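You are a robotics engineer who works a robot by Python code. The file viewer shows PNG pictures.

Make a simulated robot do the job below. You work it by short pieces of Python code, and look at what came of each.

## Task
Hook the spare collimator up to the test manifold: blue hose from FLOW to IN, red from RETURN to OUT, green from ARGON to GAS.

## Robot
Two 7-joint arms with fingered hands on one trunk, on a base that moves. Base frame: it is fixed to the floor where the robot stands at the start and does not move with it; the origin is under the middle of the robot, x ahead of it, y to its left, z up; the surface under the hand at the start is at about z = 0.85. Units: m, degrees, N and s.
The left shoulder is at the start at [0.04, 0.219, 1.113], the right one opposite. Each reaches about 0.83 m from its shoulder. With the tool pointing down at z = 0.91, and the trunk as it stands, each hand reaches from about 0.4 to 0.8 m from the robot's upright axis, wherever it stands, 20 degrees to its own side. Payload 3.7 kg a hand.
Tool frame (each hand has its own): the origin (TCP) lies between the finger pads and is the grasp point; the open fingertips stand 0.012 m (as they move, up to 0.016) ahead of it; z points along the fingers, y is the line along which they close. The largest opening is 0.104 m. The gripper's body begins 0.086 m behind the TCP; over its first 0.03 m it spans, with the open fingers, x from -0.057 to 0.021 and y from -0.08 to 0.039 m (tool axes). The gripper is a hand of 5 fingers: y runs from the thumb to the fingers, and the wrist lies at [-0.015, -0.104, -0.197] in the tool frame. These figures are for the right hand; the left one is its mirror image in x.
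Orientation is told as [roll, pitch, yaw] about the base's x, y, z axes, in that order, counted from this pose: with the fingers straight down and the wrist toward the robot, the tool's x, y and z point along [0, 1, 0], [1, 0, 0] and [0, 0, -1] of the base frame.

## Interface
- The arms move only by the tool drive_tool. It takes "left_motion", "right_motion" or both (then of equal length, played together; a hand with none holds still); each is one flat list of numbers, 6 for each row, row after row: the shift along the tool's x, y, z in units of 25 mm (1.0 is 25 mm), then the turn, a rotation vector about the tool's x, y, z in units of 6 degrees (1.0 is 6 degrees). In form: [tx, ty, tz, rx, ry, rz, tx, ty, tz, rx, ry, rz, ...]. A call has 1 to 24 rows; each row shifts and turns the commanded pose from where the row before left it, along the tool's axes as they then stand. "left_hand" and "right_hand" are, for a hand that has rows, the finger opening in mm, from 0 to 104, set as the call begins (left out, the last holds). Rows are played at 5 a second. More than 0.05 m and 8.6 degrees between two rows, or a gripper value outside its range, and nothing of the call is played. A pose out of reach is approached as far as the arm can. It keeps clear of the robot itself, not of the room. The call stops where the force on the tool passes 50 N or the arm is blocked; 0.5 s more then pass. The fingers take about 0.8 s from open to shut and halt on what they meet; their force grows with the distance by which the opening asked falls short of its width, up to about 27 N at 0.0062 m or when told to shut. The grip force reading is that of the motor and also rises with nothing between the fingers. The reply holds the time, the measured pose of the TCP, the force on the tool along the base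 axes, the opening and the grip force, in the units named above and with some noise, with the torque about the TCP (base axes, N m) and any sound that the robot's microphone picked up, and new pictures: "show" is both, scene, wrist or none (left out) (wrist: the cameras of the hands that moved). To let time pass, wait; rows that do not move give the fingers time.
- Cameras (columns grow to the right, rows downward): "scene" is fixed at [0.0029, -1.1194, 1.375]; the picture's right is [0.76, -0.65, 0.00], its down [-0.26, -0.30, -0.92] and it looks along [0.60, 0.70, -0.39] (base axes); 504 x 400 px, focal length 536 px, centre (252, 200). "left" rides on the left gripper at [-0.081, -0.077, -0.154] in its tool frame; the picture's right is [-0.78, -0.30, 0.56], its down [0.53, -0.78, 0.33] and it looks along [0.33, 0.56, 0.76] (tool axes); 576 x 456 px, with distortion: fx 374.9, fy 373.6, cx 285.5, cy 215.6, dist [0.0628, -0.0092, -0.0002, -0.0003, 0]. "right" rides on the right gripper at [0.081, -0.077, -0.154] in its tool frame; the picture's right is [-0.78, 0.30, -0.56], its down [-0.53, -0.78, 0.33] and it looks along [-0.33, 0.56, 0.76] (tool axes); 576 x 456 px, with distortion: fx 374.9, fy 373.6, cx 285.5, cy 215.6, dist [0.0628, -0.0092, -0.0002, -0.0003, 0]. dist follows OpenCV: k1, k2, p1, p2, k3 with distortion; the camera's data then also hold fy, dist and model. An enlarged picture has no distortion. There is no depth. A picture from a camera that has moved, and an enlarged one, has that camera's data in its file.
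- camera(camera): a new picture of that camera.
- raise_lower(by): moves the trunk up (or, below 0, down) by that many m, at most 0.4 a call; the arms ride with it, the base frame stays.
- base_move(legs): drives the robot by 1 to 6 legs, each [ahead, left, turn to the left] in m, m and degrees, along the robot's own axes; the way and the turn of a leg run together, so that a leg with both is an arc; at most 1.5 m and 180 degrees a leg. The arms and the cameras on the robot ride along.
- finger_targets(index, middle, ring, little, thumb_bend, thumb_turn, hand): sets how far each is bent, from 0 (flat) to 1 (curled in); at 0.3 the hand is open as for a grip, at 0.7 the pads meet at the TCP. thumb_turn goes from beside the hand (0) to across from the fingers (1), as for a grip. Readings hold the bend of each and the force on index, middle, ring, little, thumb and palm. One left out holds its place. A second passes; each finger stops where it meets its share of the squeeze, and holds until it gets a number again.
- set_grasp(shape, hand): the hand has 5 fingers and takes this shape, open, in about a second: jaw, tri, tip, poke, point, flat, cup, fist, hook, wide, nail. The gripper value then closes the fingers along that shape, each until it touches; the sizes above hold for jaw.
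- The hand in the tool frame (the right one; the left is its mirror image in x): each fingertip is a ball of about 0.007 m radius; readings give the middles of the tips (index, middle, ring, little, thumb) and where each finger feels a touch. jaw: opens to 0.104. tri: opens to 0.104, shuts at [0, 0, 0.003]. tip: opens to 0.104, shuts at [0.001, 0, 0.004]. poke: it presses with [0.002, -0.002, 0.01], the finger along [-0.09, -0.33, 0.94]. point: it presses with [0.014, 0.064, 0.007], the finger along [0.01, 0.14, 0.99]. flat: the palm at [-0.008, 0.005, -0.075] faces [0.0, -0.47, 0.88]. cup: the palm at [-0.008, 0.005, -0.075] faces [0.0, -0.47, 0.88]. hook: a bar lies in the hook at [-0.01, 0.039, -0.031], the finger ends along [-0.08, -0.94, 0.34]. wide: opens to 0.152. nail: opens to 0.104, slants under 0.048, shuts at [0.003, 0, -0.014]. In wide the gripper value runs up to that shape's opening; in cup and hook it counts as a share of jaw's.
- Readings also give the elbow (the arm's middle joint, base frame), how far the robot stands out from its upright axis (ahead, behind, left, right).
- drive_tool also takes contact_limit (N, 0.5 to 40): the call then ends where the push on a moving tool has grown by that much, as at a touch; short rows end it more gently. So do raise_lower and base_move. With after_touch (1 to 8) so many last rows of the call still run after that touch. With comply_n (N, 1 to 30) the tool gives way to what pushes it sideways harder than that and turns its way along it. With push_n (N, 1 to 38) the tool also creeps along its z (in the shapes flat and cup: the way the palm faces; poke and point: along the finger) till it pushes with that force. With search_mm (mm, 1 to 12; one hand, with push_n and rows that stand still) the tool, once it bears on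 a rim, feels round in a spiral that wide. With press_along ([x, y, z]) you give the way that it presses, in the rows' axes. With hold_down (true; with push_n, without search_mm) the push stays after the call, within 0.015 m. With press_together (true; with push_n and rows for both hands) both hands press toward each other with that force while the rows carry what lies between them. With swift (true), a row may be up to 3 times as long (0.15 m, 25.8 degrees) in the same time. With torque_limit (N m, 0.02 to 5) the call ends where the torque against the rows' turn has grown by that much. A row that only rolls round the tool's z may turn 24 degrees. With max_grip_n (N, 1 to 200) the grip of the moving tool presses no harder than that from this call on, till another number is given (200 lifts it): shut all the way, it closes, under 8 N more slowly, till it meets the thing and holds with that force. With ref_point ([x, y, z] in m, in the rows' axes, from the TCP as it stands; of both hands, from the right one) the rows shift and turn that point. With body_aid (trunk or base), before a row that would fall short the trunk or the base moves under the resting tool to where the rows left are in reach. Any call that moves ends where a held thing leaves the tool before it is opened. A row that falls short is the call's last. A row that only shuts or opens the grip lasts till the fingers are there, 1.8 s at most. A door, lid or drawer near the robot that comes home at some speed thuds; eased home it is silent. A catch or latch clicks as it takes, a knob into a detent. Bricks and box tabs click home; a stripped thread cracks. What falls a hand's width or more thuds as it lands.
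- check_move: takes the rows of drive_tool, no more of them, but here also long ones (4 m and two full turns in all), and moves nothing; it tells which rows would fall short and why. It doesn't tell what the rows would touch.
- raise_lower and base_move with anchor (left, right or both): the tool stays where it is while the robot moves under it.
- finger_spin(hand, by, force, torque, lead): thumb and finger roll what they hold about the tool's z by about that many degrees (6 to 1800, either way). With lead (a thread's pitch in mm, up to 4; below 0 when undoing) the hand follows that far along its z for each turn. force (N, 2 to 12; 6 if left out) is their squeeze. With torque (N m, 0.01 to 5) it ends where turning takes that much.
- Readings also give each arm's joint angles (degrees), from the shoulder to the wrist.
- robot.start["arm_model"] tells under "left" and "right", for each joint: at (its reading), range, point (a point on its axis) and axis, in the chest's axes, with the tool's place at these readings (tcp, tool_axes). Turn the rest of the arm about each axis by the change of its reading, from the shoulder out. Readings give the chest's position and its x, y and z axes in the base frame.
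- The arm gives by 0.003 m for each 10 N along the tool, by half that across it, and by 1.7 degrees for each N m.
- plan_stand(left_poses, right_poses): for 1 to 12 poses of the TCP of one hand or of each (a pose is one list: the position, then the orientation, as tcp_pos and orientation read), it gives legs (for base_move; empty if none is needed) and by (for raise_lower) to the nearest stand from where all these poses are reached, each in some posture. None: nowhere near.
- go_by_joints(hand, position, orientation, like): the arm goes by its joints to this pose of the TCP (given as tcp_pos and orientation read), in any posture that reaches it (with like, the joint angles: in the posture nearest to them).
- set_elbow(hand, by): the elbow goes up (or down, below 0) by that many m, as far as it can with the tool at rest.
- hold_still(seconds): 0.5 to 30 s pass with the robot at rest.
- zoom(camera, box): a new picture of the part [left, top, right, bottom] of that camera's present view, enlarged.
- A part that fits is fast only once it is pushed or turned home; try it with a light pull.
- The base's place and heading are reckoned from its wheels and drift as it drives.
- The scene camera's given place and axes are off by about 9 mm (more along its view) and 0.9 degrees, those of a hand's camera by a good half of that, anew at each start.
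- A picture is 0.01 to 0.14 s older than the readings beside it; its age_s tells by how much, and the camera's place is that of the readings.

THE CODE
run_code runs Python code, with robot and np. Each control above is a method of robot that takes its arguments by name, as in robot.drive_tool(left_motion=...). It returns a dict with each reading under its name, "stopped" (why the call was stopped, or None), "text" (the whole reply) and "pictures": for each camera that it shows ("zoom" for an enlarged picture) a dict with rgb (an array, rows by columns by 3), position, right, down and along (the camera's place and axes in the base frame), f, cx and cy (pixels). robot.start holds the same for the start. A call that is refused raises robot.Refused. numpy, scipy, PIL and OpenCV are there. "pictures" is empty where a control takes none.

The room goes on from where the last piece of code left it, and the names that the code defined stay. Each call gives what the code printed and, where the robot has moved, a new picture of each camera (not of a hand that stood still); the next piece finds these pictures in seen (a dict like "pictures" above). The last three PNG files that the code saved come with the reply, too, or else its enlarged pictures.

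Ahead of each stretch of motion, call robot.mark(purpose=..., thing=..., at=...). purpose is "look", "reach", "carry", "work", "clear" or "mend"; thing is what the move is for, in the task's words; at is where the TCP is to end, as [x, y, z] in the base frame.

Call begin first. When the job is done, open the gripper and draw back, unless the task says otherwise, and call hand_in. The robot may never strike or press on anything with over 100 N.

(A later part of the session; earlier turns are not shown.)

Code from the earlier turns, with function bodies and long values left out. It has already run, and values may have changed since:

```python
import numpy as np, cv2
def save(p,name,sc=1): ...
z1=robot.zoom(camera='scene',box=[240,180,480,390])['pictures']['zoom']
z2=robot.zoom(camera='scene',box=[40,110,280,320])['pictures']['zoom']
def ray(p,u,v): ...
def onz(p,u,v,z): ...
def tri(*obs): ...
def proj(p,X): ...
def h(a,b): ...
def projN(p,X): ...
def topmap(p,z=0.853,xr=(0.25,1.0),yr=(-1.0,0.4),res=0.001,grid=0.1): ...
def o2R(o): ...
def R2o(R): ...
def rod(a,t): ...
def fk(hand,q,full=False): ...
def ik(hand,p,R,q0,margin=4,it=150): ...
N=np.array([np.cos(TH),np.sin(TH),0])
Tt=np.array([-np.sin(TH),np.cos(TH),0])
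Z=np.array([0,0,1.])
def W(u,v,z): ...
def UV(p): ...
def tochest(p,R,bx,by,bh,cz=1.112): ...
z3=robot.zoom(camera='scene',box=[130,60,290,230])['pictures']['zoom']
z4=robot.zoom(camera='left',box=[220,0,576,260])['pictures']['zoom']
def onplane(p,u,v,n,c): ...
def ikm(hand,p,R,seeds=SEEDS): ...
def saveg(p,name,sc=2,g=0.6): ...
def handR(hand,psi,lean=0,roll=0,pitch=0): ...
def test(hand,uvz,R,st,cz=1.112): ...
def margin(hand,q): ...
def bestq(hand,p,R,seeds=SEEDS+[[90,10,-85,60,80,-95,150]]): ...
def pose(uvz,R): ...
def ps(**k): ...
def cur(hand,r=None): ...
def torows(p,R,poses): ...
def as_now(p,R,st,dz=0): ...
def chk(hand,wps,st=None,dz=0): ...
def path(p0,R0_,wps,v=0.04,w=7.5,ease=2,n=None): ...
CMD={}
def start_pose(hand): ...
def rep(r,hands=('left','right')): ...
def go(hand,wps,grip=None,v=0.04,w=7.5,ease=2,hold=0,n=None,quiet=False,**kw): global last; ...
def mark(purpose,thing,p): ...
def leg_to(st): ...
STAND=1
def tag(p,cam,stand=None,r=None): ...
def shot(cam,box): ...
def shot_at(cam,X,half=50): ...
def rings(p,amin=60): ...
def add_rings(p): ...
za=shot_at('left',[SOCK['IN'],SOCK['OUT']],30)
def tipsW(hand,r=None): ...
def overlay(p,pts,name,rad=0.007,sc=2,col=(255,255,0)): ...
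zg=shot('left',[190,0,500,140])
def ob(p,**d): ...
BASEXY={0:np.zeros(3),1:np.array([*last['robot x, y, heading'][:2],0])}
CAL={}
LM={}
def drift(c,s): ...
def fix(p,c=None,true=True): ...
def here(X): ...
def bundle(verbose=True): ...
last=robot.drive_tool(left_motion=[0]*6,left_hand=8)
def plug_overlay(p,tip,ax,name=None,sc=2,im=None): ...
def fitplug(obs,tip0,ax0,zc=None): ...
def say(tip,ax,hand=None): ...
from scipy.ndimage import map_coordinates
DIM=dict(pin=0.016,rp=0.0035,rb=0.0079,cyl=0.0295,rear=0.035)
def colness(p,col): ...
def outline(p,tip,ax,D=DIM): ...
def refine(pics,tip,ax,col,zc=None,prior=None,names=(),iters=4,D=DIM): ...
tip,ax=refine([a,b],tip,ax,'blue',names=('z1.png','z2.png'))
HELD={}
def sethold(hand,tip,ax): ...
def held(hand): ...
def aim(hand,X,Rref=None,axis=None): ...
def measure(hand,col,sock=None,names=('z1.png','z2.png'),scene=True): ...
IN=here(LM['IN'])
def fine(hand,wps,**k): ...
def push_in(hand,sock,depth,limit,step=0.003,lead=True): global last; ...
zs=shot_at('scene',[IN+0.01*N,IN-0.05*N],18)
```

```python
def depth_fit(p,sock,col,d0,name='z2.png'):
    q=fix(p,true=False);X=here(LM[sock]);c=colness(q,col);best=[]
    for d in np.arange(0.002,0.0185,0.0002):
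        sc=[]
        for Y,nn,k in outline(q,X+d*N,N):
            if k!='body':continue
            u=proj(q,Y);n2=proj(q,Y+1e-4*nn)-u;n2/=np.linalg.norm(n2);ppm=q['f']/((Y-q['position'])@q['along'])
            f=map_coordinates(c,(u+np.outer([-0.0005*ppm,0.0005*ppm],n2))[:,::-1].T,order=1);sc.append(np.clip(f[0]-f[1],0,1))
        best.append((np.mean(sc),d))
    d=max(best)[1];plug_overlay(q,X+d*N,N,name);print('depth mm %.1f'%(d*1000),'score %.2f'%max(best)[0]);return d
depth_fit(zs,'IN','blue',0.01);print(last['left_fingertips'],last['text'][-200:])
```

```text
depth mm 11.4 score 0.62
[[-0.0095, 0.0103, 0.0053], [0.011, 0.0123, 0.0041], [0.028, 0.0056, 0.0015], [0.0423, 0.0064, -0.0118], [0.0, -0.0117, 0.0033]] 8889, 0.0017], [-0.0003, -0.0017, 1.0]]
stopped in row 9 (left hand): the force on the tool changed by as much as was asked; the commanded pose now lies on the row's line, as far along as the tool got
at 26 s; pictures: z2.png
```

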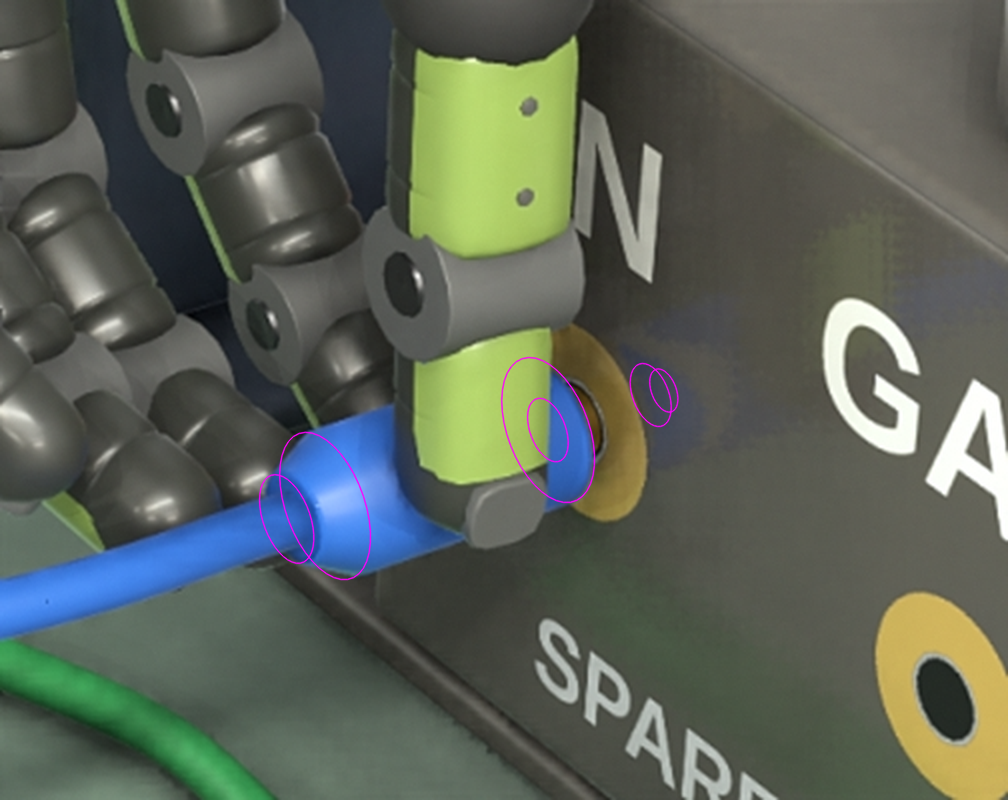

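```python
def shove(hand,d,limit,n=4):
    global last
    p,R=cur(hand)
    last=robot.drive_tool(**{hand+'_motion':torows(p,R,[(p+d*(i+1)/n*N,R) for i in range(n)])},contact_limit=limit);CMD.pop(hand,None)
    rep(last,(hand,))
shove('left',0.009,18)
zs=shot_at('scene',[IN+0.01*N,IN-0.05*N],18);depth_fit(zs,'IN','blue',0.01);print(last['left_fingertips'])
```

```text
t 26.8 stopped None
left uvz [ 0.7164 -0.5119  0.9047] ori [0.4, 24.7, 85.4] F(uvz) [-12.6   1.8   0.5] grip 0.004 26.6 
   q [92.5, 6.9, -90.2, 47.3, 86.4, -103.0, 152.1] elbow [ 0.5241 -0.2941  1.1165] ff [15.1, 11.2, 0.0, 0.0, 26.9, 0.0]
   left_touch [[-0.0081, 0.0068, 0.0058], [0.0095, 0.0084, 0.0051], None, None, [-0.0003, -0.0079, 0.0039]]
   left joints allow a turn about the tool's z of [140.0, -20.0]
   heard snap
depth mm 16.2 score 0.61
[[-0.0095, 0.0103, 0.0053], [0.011, 0.0123, 0.0041], [0.028, 0.0056, 0.0015], [0.0423, 0.0064, -0.0118], [0.0012, -0.0117, 0.0027]]
at 27 s; pictures: scene, left, z2.png
```

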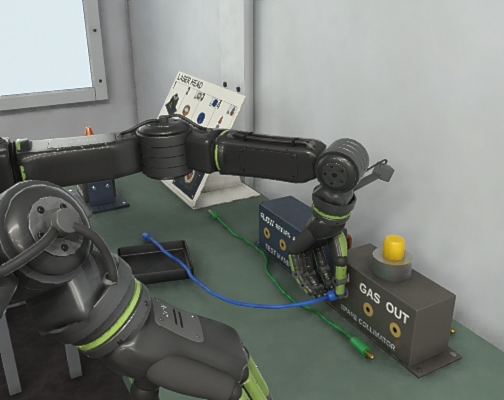

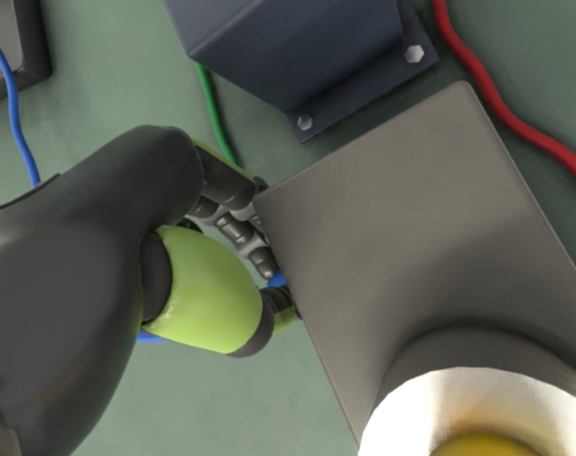

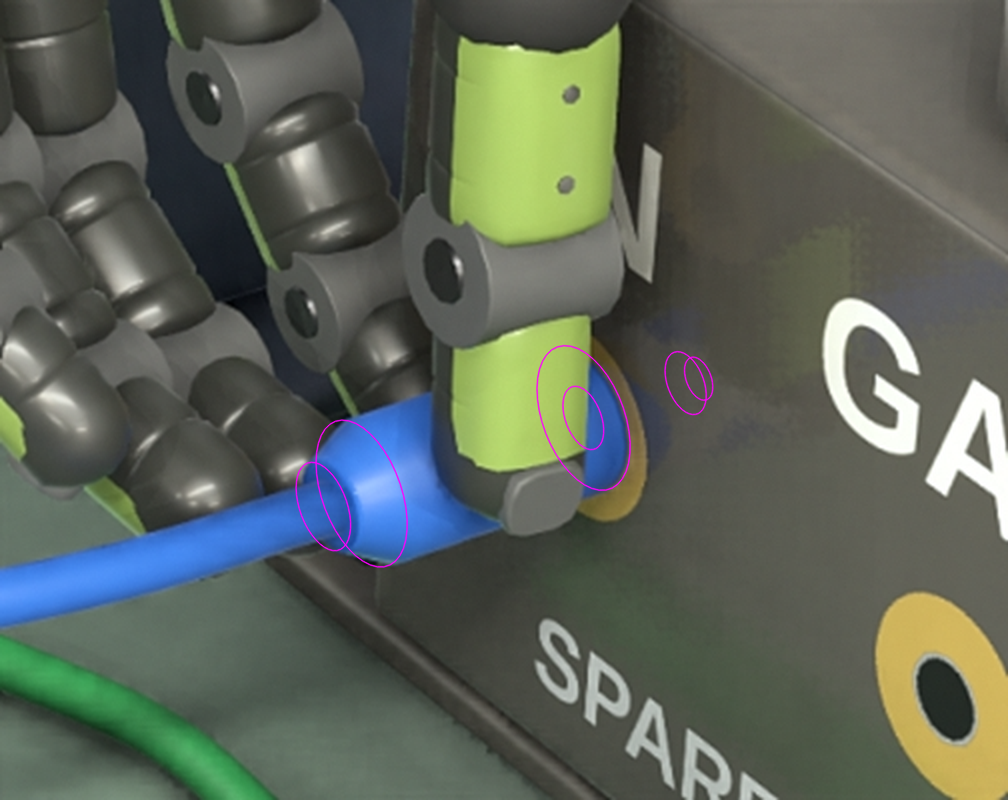

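```python
def release(hand):
    global last
    p,R=cur(hand)
    last=robot.drive_tool(**{hand+'_motion':torows(p,R,[(p-0.0035*N,R),(p-0.0065*N,R),(p-0.0065*N,R)])});CMD.pop(hand,None)
    print('pull: F',UV(last[hand+'_wrist_force']).round(1),'moved',(UV(cur(hand)[0]-p)*1000).round(1),last.get('heard'))
def robframe(x,y,z,yaw=0,st=None):
    bx,by,hd=last['robot x, y, heading'];Rb=rod(Z,np.radians(hd))
    return Rb@np.array([x,y,z])+[bx,by,0],Rb@o2R([0,0,yaw])
park=robframe(0.37,0.29,1.14,0)
release('left')
zs=shot_at('scene',[IN+0.01*N,IN-0.05*N],18);depth_fit(zs,'IN','blue',0.01)
p,R=cur('left')
w=[(p-0.035*R[:,2]-0.008*N,R),(W(0.63,-0.44,1.02),handR('left',-22,3,15)),park]
print(chk('left',w))
mark('clear','blue hose plug in IN',park[0])
last=robot.drive_tool(left_motion=[0]*6,left_hand=36)
go('left',w,v=0.04)
print(last['stands out'])
```

```text
pull: F [-1.3  0.7  0.6] moved [-2.7  1.2  0.9] None
depth mm 16.0 score 0.61
every row is in reach | left fingertips at the last pose, as now bent (base frame): [[0.49, -0.375, 1.135], [0.501, -0.358, 1.136], [0.503, -0.34, 1.139], [0.51, -0.328, 1.152], [0.475, -0.357, 1.137]]
t 33.4 stopped None
left uvz [ 0.5517 -0.252   1.14  ] ori [0.1, 0.3, -27.4] F(uvz) [0.1 0.2 0.3] grip 0.0375 0.1 
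   q [134.4, 71.3, -89.9, 121.7, 96.1, -95.0, 50.5] elbow [0.3721 0.0351 1.1971] ff [0.0, 0.0, 0.1, 0.1, 0.0, 0.0]
   left joints allow a turn about the tool's z of [150.0, -130.0]
   rows 19 err mm [2.1 0.4 0. ] deg [0.2 0.2 0.1]
[0.436, 0.375, 0.579, 0.596]
at 33 s; pictures: scene, left, z2.png
```

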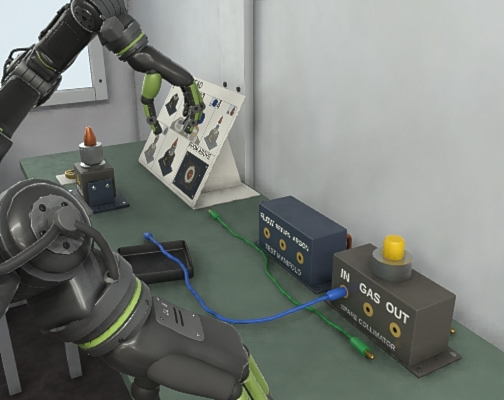

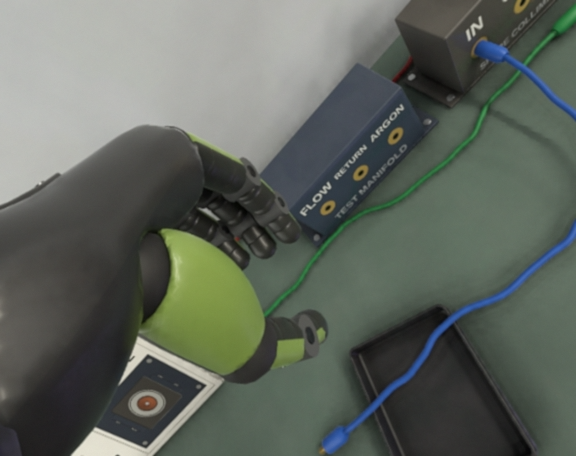

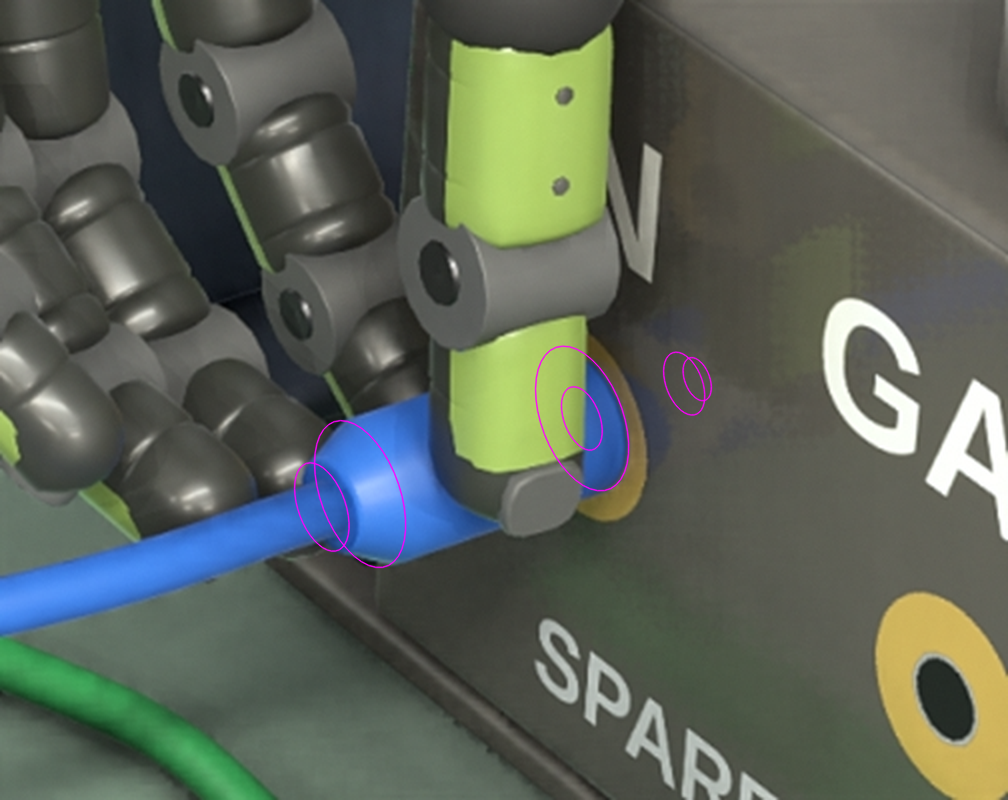

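```python
zA=shot('left',[290,110,430,225]);add_rings(zA)
zB=shot('left',[290,385,400,456]);zC=shot('scene',[115,210,195,290])
save(zB,'z1.png',2);save(zC,'z2.png',2)
for x in (0.25,0.2,0.15,0.1,0.05):
    print(x,chk('right',[robframe(0.36,-0.1,0.95,30),robframe(0.36,0.0,0.85,90),robframe(x,0.0,0.85,90)])[:230])
```

```text
left FLOW 162.2 384.9 40.4 69.7 off 0.0067 [ 0.728  -0.2718  0.9083]
left RETURN 291.6 246.7 41.4 72.5 off 0.0068 [ 0.728  -0.3305  0.9087]
left ARGON 427.0 102.4 41.9 76.6 off 0.0069 [ 0.728  -0.3892  0.9091]
0.25 right hand would fall short: row 1, 2, 3 (row 1: joint 4 at its end (1 is at the shoulder); short by 0.171 m and 26.0 degrees; another posture of the arm reaches the last pose; with body_aid the robot looks for a place from which 
0.2 right hand would fall short: row 1, 2, 3 (row 1: joint 4 at its end (1 is at the shoulder); short by 0.171 m and 26.0 degrees; the last pose is in reach with the trunk moved by 0.05 m; with body_aid the robot looks for a place fro
0.15 right hand would fall short: row 1, 2, 3 (row 1: joint 4 at its end (1 is at the shoulder); short by 0.171 m and 26.0 degrees; the last pose is in reach with the trunk moved by 0.1 m; with body_aid the robot looks for a place from
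0.1 right hand would fall short: row 1, 2, 3 (row 1: joint 4 at its end (1 is at the shoulder); short by 0.171 m and 26.0 degrees; no clear posture reaches the last pose from here; it does with the base -0.071 m ahead and -0.071 to th
0.05 right hand would fall short: row 1, 2, 3 (row 1: joint 4 at its end (1 is at the shoulder); short by 0.171 m and 26.0 degrees; no clear posture reaches the last pose from here; it does with the base -0.071 m ahead and 0.071 to the
at 33 s; pictures: scene, z1.png, z2.png
```

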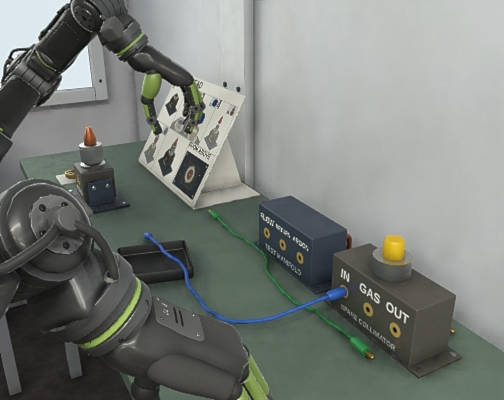

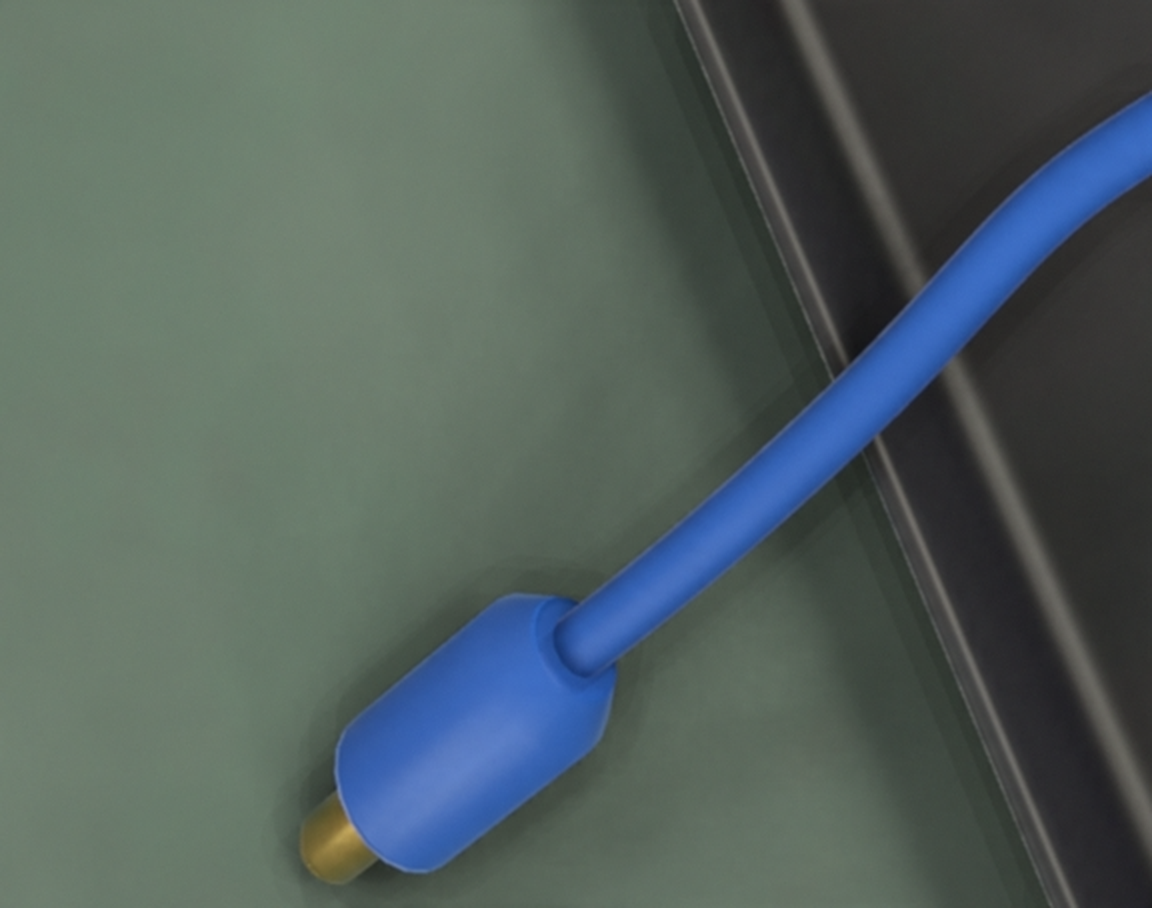

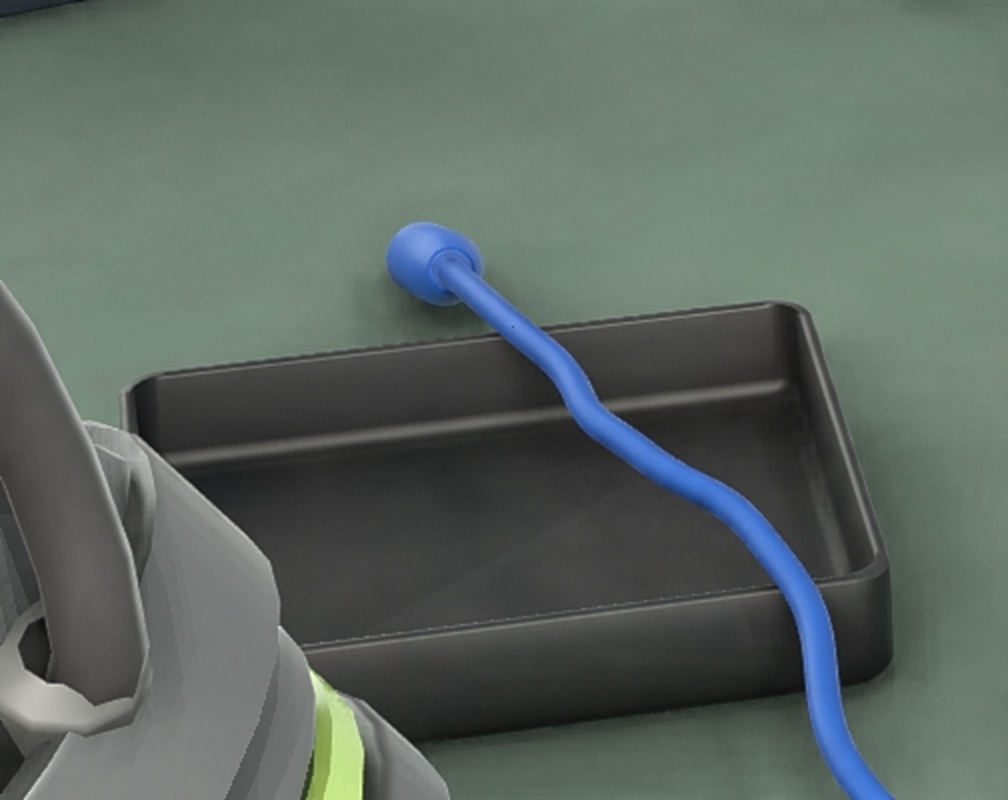

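```python
bundle()
a,b=fix(zB,true=False),fix(zC,true=False)
tip,ax=fitplug([(a,0,332,845),(a,.016,395,800),(a,.05,577,640),(b,.05,453,270),(b,.016,424,262)],W(0.53,-0.05,0.855),Tt)
tip,ax=refine([a,b],tip,ax,'blue',names=('z1.png','z2.png'));say(tip,ax)
def totrue(X):
    R,t=drift(CAL,STAND);return R@X+t
B2=(totrue(tip),drift(CAL,STAND)[0]@ax);print(UV(B2[0]),UV(B2[0]-0.032*B2[1]))
for uv in ((130,385),(800,305),(885,570)):print('tray rim',UV(onz(fix(zC),*h(*uv),0.875)))
for uv in ((341,530),(598,497),(630,600),(345,635)):print('tray rim at start',UV(onz(fix(z2),*h(*uv),0.875)))
```

```text
res left 1 gR_tip [-0.6  1.3]
cost 14.153191149119653 164 plug z 0.8583853421324342
left [-3.3  5.2  1.1] [ 0.14 -0.03  0.23]
right [ 2.  -0.7 -4.8] [ 0.28 -0.28 -0.12]
scene [ 2.  -6.  -9.1] [0.26 0.22 0.45]
1 [-2.8  0.5  3.2] []
ARGON [ 0.7333 -0.3852  0.9007]
FLOW [ 0.7333 -0.2652  0.9007]
GAS [ 0.7338 -0.574   0.9005]
IN [ 0.7337 -0.5141  0.9005]
OUT [ 0.7339 -0.634   0.9005]
RETURN [ 0.7333 -0.3252  0.9007]
bR_rear [ 0.6191 -0.0485  0.8584]
bR_sh [ 0.6199 -0.0836  0.8584]
bR_tip [ 0.6199 -0.0991  0.8585]
boltB [ 0.8172 -0.2206  0.8542]
boltF [ 0.7451 -0.2199  0.8556]
gL_rear [ 0.7175 -0.0684  0.8584]
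gL_tip [ 0.7193 -0.0183  0.8584]
gR_sh [ 0.702  -0.6131  0.8584]
gR_tip [ 0.7013 -0.6274  0.8585]
rL_rear [ 0.8545 -0.0839  0.8584]
rL_tip [ 0.8554 -0.0338  0.8584]
res [-1.9  2.3  2.6 -4.6 -1.4  0.7 -0.7  0.3 -1.2 -0.1  0.3  1.3  0.2 -0.3
 -0. ]
edges [62, 39] median res mm 0.05
tip [ 0.5426 -0.0634  0.8552] heading 83.5 pitch -20.2
[ 0.5386 -0.0621  0.8552] [ 0.5353 -0.092   0.8662]
tray rim [ 0.4588 -0.1309  0.875 ]
tray rim [ 0.5899 -0.1651  0.875 ]
tray rim [ 0.562  -0.2746  0.875 ]
tray rim at start [ 0.4573 -0.1328  0.875 ]
tray rim at start [ 0.5901 -0.1647  0.875 ]
tray rim at start [ 0.5613 -0.276   0.875 ]
tray rim at start [ 0.4289 -0.2391  0.875 ]
at 33 s; pictures: z1.png, z2.png
```

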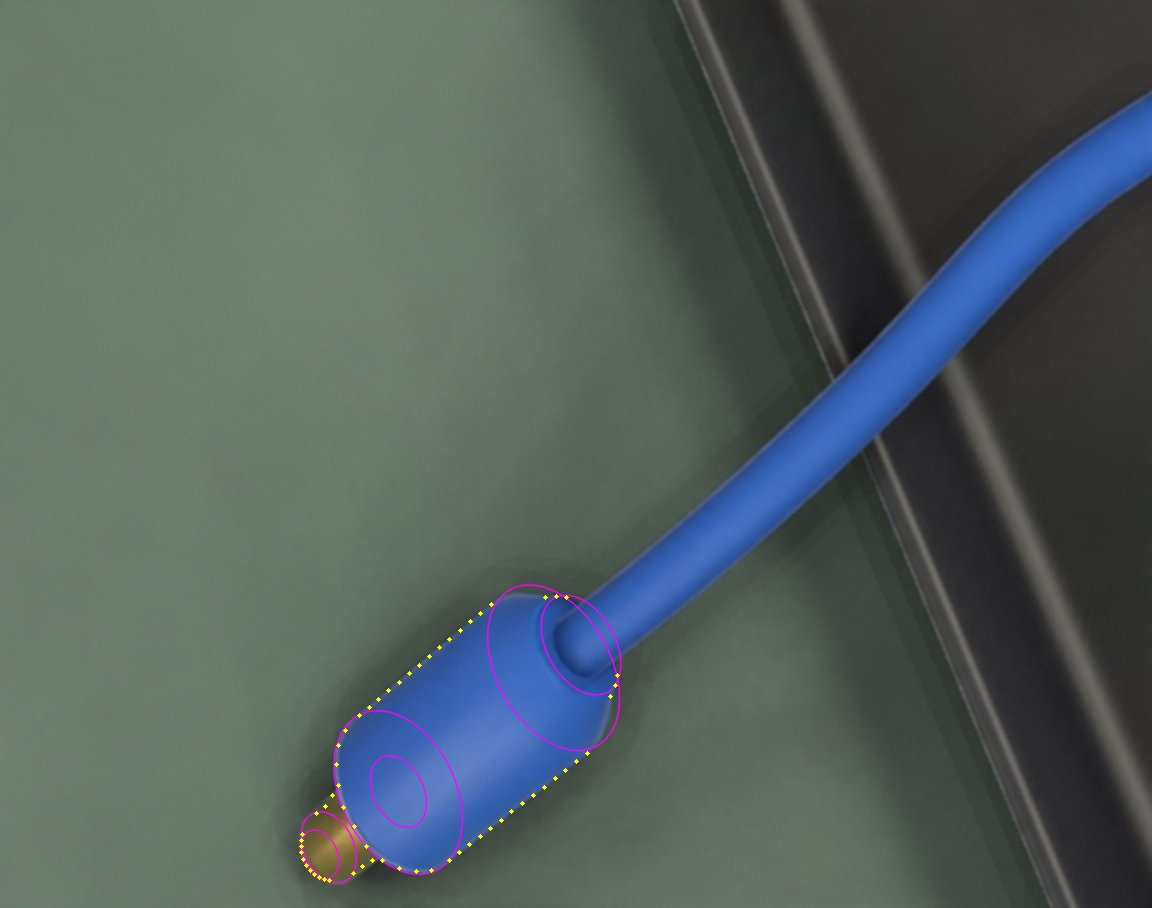

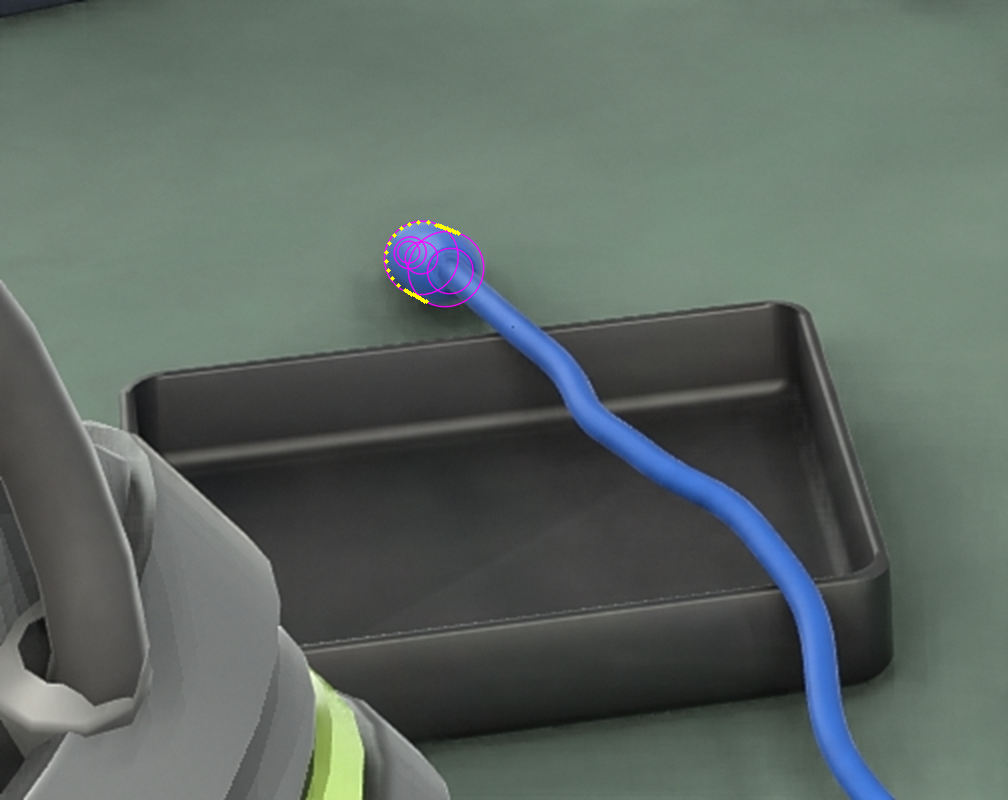

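```python
pr=tag(robot.camera(camera='right')['pictures']['right'],'right');q=fix(pr)
for uv in ((247,220),(265,225),(283,231)):print('wall foot',UV(onz(q,*uv,0)))
print('bench corner',UV(onz(q,228,322,0.85)),UV(onz(q,274,2,0.85)),'leg',UV(onz(q,70,343,0)))
s3,l4=fix(z3),fix(z4)
X,e=tri((s3,*h(428,700)),(l4,*h(642,516)));print('card foot',UV(X),e)
vb=UV(X)[1]
print('card top right',UV(onplane(s3,*h(673,173),Tt,vb)))
X,e=tri((s3,*h(740,633)),(l4,*h(539,228)));print('stand rear',UV(X),e)
X,e=tri((s3,*h(637,138)),(l4,*h(2,25)));print('bolt',UV(X),e)
for u_ in (0.885,0.90,0.92):print(u_,UV(onplane(s3,*h(670,400),N,u_)),UV(onplane(s3,*h(709,400),N,u_)))
print('edge',UV(onz(fix(zg),*h(5,485),0.85)),UV(onz(fix(zg),*h(668,3),0.85)))
print('cap',UV(tri((fix(z1),*h(634,222)),(fix(za),*h(108,72)))[0]))
zz=shot('right',[180,0,400,260]);saveg(zz,'z1.png',2,1.0)
```

```text
wall foot [ 0.9298 -1.2315  0.    ]
wall foot [ 0.9358 -1.3119  0.    ]
wall foot [ 0.9377 -1.3974  0.    ]
bench corner [ 0.3721 -0.8373  0.85  ] [ 0.8498 -0.8315  0.85  ] leg [ 0.4119 -0.7859  0.    ]
card foot [0.6899 0.0231 0.8525] [0.0006402316799906535, 0.0006402316799902755]
card top right [0.8389 0.0231 1.1131]
stand rear [0.8773 0.0208 0.8538] [0.0005909674539103844, 0.0005909674539104698]
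bolt [0.8941 0.1685 1.1001] [0.00032690385716570546, 0.00032690385716539625]
0.885 [0.885  0.1152 0.9615] [0.885  0.0695 0.9736]
0.9 [0.9    0.1432 0.9518] [0.9    0.0965 0.9642]
0.92 [0.92   0.1806 0.9388] [0.92   0.1325 0.9515]
edge [0.8888 0.0025 0.85  ] [ 0.889  -0.2161  0.85  ]
cap [ 0.7699 -0.573   1.0161]
at 33 s; pictures: z1.png
```

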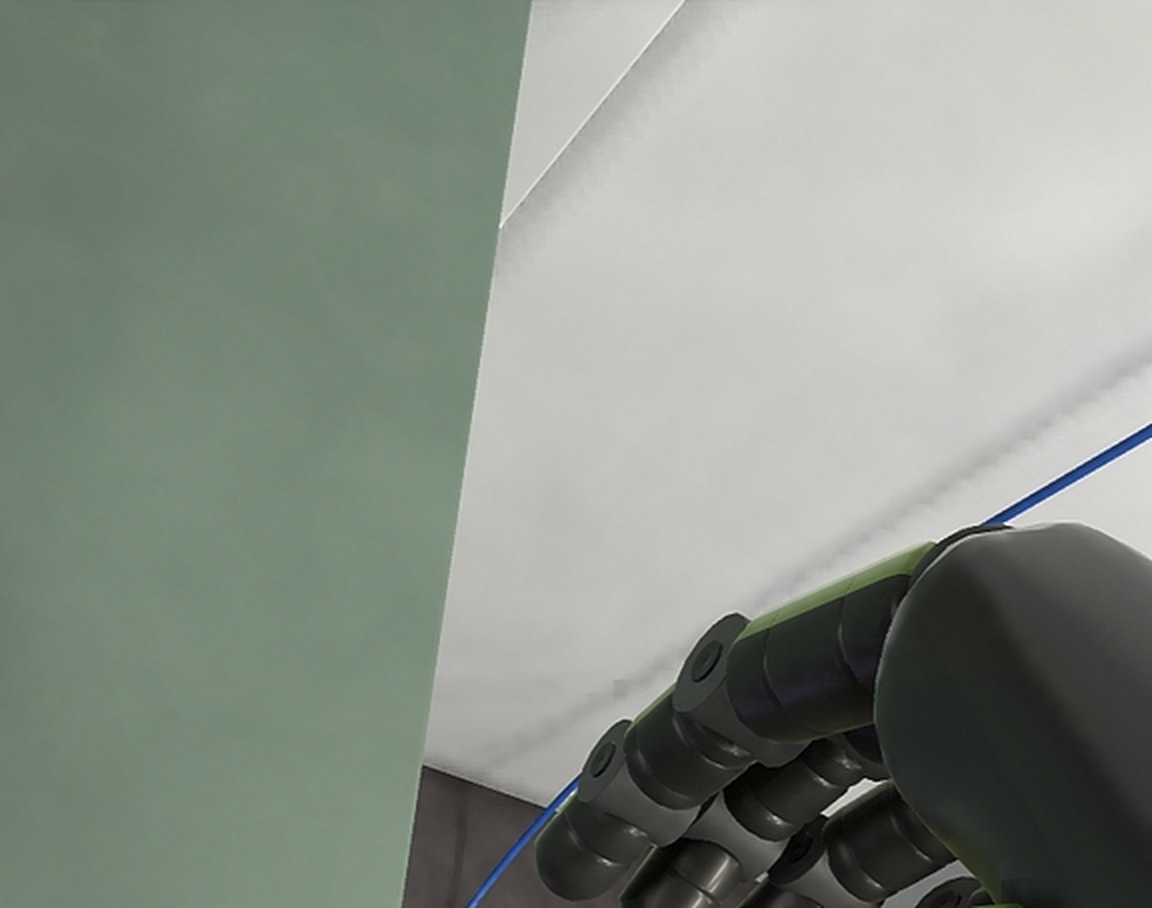

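```python
ST2=(0.175,-0.055,-3)
def testq(uvz,R,st=ST2,cz=1.108):
    b=W(st[0],st[1],0);p,Rc=tochest(W(*uvz),R,b[0],b[1],st[2]-12,cz);q,m=bestq('right',p,Rc)
    return (q.round().astype(int),round(m)) if q is not None else None
Rb2=handR('right',83.5,3,0,-20)
print('blue',testq((0.535,-0.093,0.868),Rb2),testq((0.535,-0.085,0.94),Rb2))
print('red',testq((0.855,-0.0675,0.862),handR('right',100,6)))
for k in ('FLOW','RETURN','ARGON','GAS','OUT'):
    print(k,[testq((u,UV(LM[k])[1],0.904),handR('right',0,3,r)) for u,r in ((0.72,0),(0.63,0),(0.72,15))])
pg=(W(0.535,-0.082,0.945),Rb2)
print(chk('right',[pg,(W(0.535,-0.093,0.868),Rb2),(W(0.56,-0.15,0.93),handR('right',60,3,5)),(W(0.63,-0.265,0.905),handR('right',0,3,15)),(W(0.72,-0.265,0.905),handR('right',0,3,15))],ST2))
b=W(ST2[0],ST2[1],0);p,Rc=tochest(*pg,b[0],b[1],ST2[2]-12,1.108)
q0=np.array(last['right_joint angles'])
for seed in ([90,50,-85,120,85,-90,80],[100,70,-90,120,85,-90,80],[-60,130,70,120,85,-90,80]):
    q1,e=ik('right',p,Rc,seed,margin=10);print(q1.round(),e)
    for t in np.linspace(0,1,6):
        T,RT,pts,_=fk('right',q0+t*(q1-q0),True);print('   ',(T+[0,0,1.108]).round(2),'elbow',(pts[3]+[0,0,1.108]).round(2),R2o(RT).round())
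```

```text
blue (array([ 106,    4, -113,  121,   68,  -95,  116]), 20) (array([ 117,    5, -106,  120,   80,  -95,  111]), 20)
red (array([ 86,   3, -93,  45,  73, -50,  38]), 26)
FLOW [(array([ 109,   14, -124,   76,   91,  -95,  143]), 20), (array([ 109,   25, -116,  101,   88, -103,  159]), 12), (array([ 108,   24, -117,   79,   93,  -89,  139]), 26)]
RETURN [(array([ 109,   23, -123,   79,   85,  -95,  139]), 20), (array([ 113,   33, -122,  104,   85,  -99,  153]), 16), (array([ 107,   32, -116,   80,   89,  -89,  133]), 26)]
ARGON [(array([ 107,   32, -120,   80,   79,  -95,  133]), 20), (array([ 113,   43, -123,  105,   79,  -99,  146]), 16), (array([ 106,   39, -115,   79,   86,  -89,  126]), 26)]
GAS [(array([  99,   50, -108,   68,   63,  -89,  107]), 26), (array([ 104,   66, -110,   94,   60,  -95,  115]), 20), (array([ 93,  52, -94,  59,  70, -89,  95]), 26)]
OUT [(array([  94,   52, -100,   58,   59,  -86,   97]), 29), (array([ 104,   69, -111,   85,   59,  -89,  106]), 26), (array([ 92,  50, -92,  44,  70, -85,  83]), 30)]
right hand would fall short: row 1, 2, 3, 4, 5 (row 1: joint 4 at its end (1 is at the shoulder); short by 0.27 m and 17.0 degrees; another posture of the arm reaches the last pose; with body_aid the robot looks for a place from which the rows are in reach) | right fingertips at the last pose, as now bent (base frame): [[0.426, -0.889, 0.895], [0.411, -0.882, 0.895], [0.396, -0.877, 0.897], [0.379, -0.875, 0.907], [0.443, -0.839, 0.91]]
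[ 109.    6.  -99.  120.   75. -105.  108.] 6.901409330265858e-05
    [ 0.33 -0.28  1.03] elbow [ 0.04 -0.52  1.21] [-0.  0. -0.]
    [ 0.35 -0.26  1.  ] elbow [ 0.07 -0.53  1.1 ] [ 20.   7. -10.]
    [ 0.36 -0.18  0.98] elbow [ 0.15 -0.5   1.04] [30. 17. -6.]
    [ 0.36 -0.08  0.97] elbow [ 0.26 -0.44  1.04] [26. 22.  1.]
    [ 0.34 -0.01  0.95] elbow [ 0.33 -0.34  1.11] [ 7. 19.  1.]
    [ 0.36 -0.01  0.95] elbow [ 0.34 -0.23  1.21] [-17.  -0.  -3.]
[ 108.    6.  -98.  120.   75. -105.  108.] 8.899144570795403e-06
    [ 0.33 -0.28  1.03] elbow [ 0.04 -0.52  1.21] [-0.  0. -0.]
    [ 0.35 -0.26  1.  ] elbow [ 0.07 -0.53  1.1 ] [ 20.   7. -10.]
    [ 0.36 -0.18  0.98] elbow [ 0.15 -0.5   1.04] [30. 17. -6.]
    [ 0.36 -0.08  0.97] elbow [ 0.26 -0.44  1.04] [26. 22.  1.]
    [ 0.34 -0.02  0.95] elbow [ 0.33 -0.34  1.11] [ 7. 19.  0.]
    [ 0.36 -0.01  0.94] elbow [ 0.34 -0.23  1.21] [-17.  -0.  -4.]
[-56. 137.  69. 134.  79. -66.  89.] 0.1253678900013971
    [ 0.33 -0.28  1.03] elbow [ 0.04 -0.52  1.21] [-0.  0. -0.]
    [ 0.34 -0.27  1.03] elbow [ 0.06 -0.51  1.24] [-3.  0. -3.]
    [ 0.36 -0.25  1.03] elbow [ 0.1  -0.49  1.26] [-4.  0. -3.]
    [ 0.38 -0.21  1.01] elbow [ 0.14 -0.47  1.27] [-4.  1. -0.]
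    [ 0.38 -0.16  0.99] elbow [ 0.2  -0.44  1.27] [-1.  3.  4.]
    [ 0.37 -0.09  0.97] elbow [ 0.25 -0.42  1.24] [6. 6. 8.]
at 33 s; pictures: scene
```

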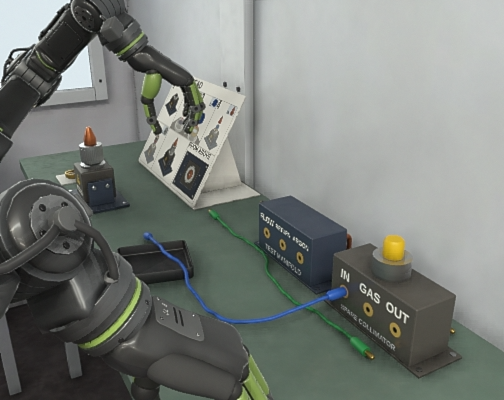

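```python
pg=(W(0.537,-0.084,0.95),Rb2)
mark('reach','blue hose, free plug',W(0.535,-0.093,0.868))
last=robot.base_move(legs=[leg_to(ST2)]);CMD.clear();STAND=2
BASEXY[2]=np.array([*last['robot x, y, heading'][:2],0])
rep(last);print(last['robot x, y, heading'],UV(BASEXY[2]),last['stands out'])
zA=shot_at('right',[LM['IN'],LM['GAS']],35);add_rings(zA);save(zA,'z1.png',2)
```

```text
t 36.4 stopped None
left uvz [0.5599 0.2231 1.1406] ori [0.1, 0.3, -14.5] F(uvz) [-0.5 -0.  -0.3] grip 0.0375 0.1 
   q [134.4, 71.3, -89.9, 121.7, 96.1, -95.0, 50.5] elbow [0.3202 0.4601 1.1977] ff [0.1, 0.1, 0.0, 0.0, 0.1, 0.0]
right uvz [ 0.4905 -0.3378  1.0304] ori [0.0, 0.2, -14.3] F(uvz) [-0.3  1.2  0.8] grip 0.04 0.0 
   q [11.9, 107.0, 14.1, 143.4, 89.8, -70.6, 59.2] elbow [ 0.1923 -0.5662  1.2134] ff [0.0, 0.0, 0.0, 0.0, 0.0, 0.0]
[0.1593, -0.0829, -14.1] [ 0.1731 -0.048   0.    ] [0.436, 0.375, 0.58, 0.595]
at 36 s; pictures: scene, right, left, z1.png
```

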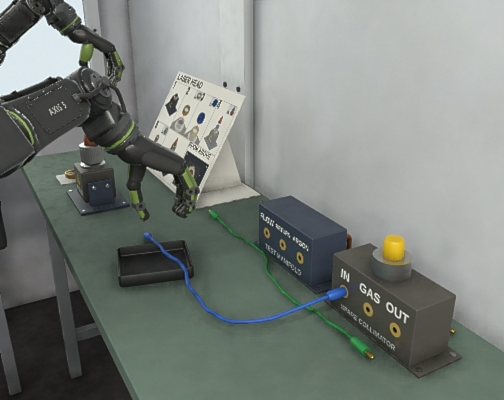

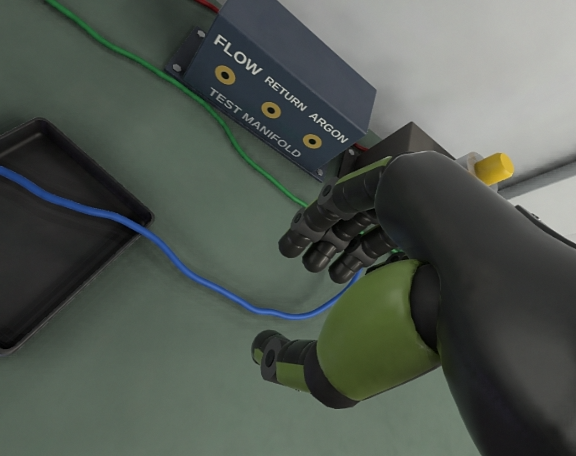

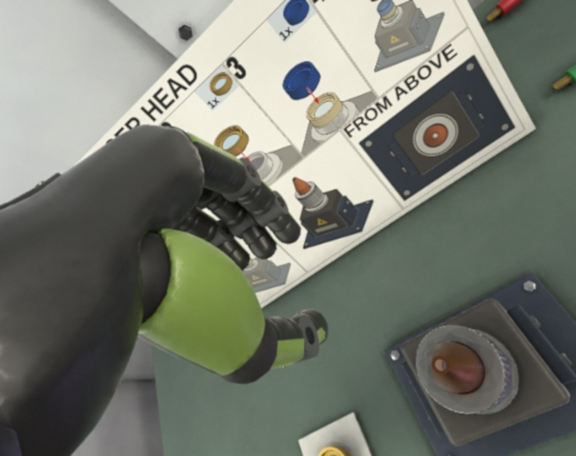

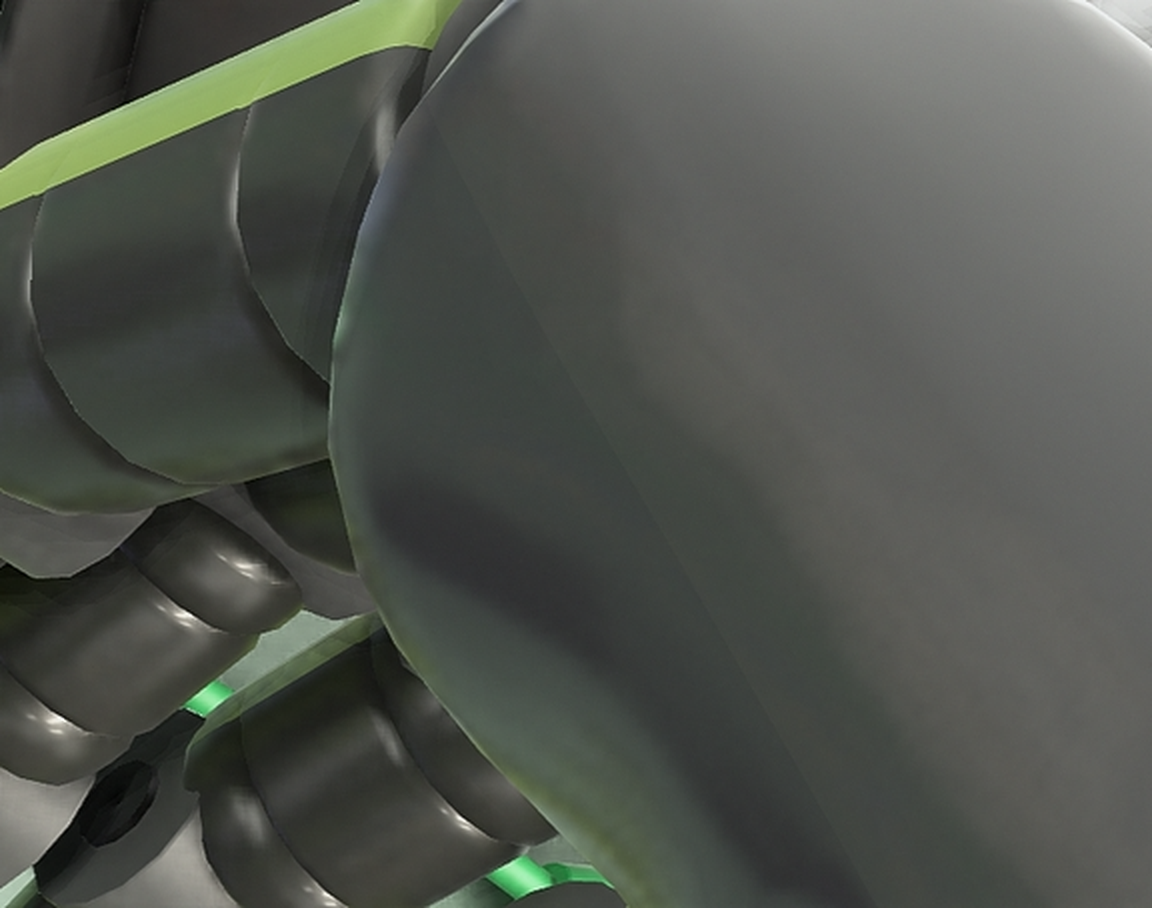

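```python
zA=shot('right',[160,10,360,190]);add_rings(zA);save(zA,'z1.png',2)
zf=shot('right',[230,200,400,385]);overlay(fix(zf,true=False),tipsW('right'),'z2.png')
zs=shot('scene',[120,165,215,240]);overlay(fix(zs,true=False),tipsW('right'),'z3.png')
zL=shot('left',[470,0,576,140])
```

```text
right ARGON 420.6 328.4 35.2 49.0 off 0.0044 [ 0.728  -0.3879  0.9038]
right RETURN 315.2 248.9 38.3 52.1 off 0.0046 [ 0.728  -0.3289  0.9038]
right FLOW 198.8 161.0 40.6 57.2 off 0.0048 [ 0.728  -0.2701  0.9038]
at 36 s; pictures: z1.png, z2.png, z3.png
```

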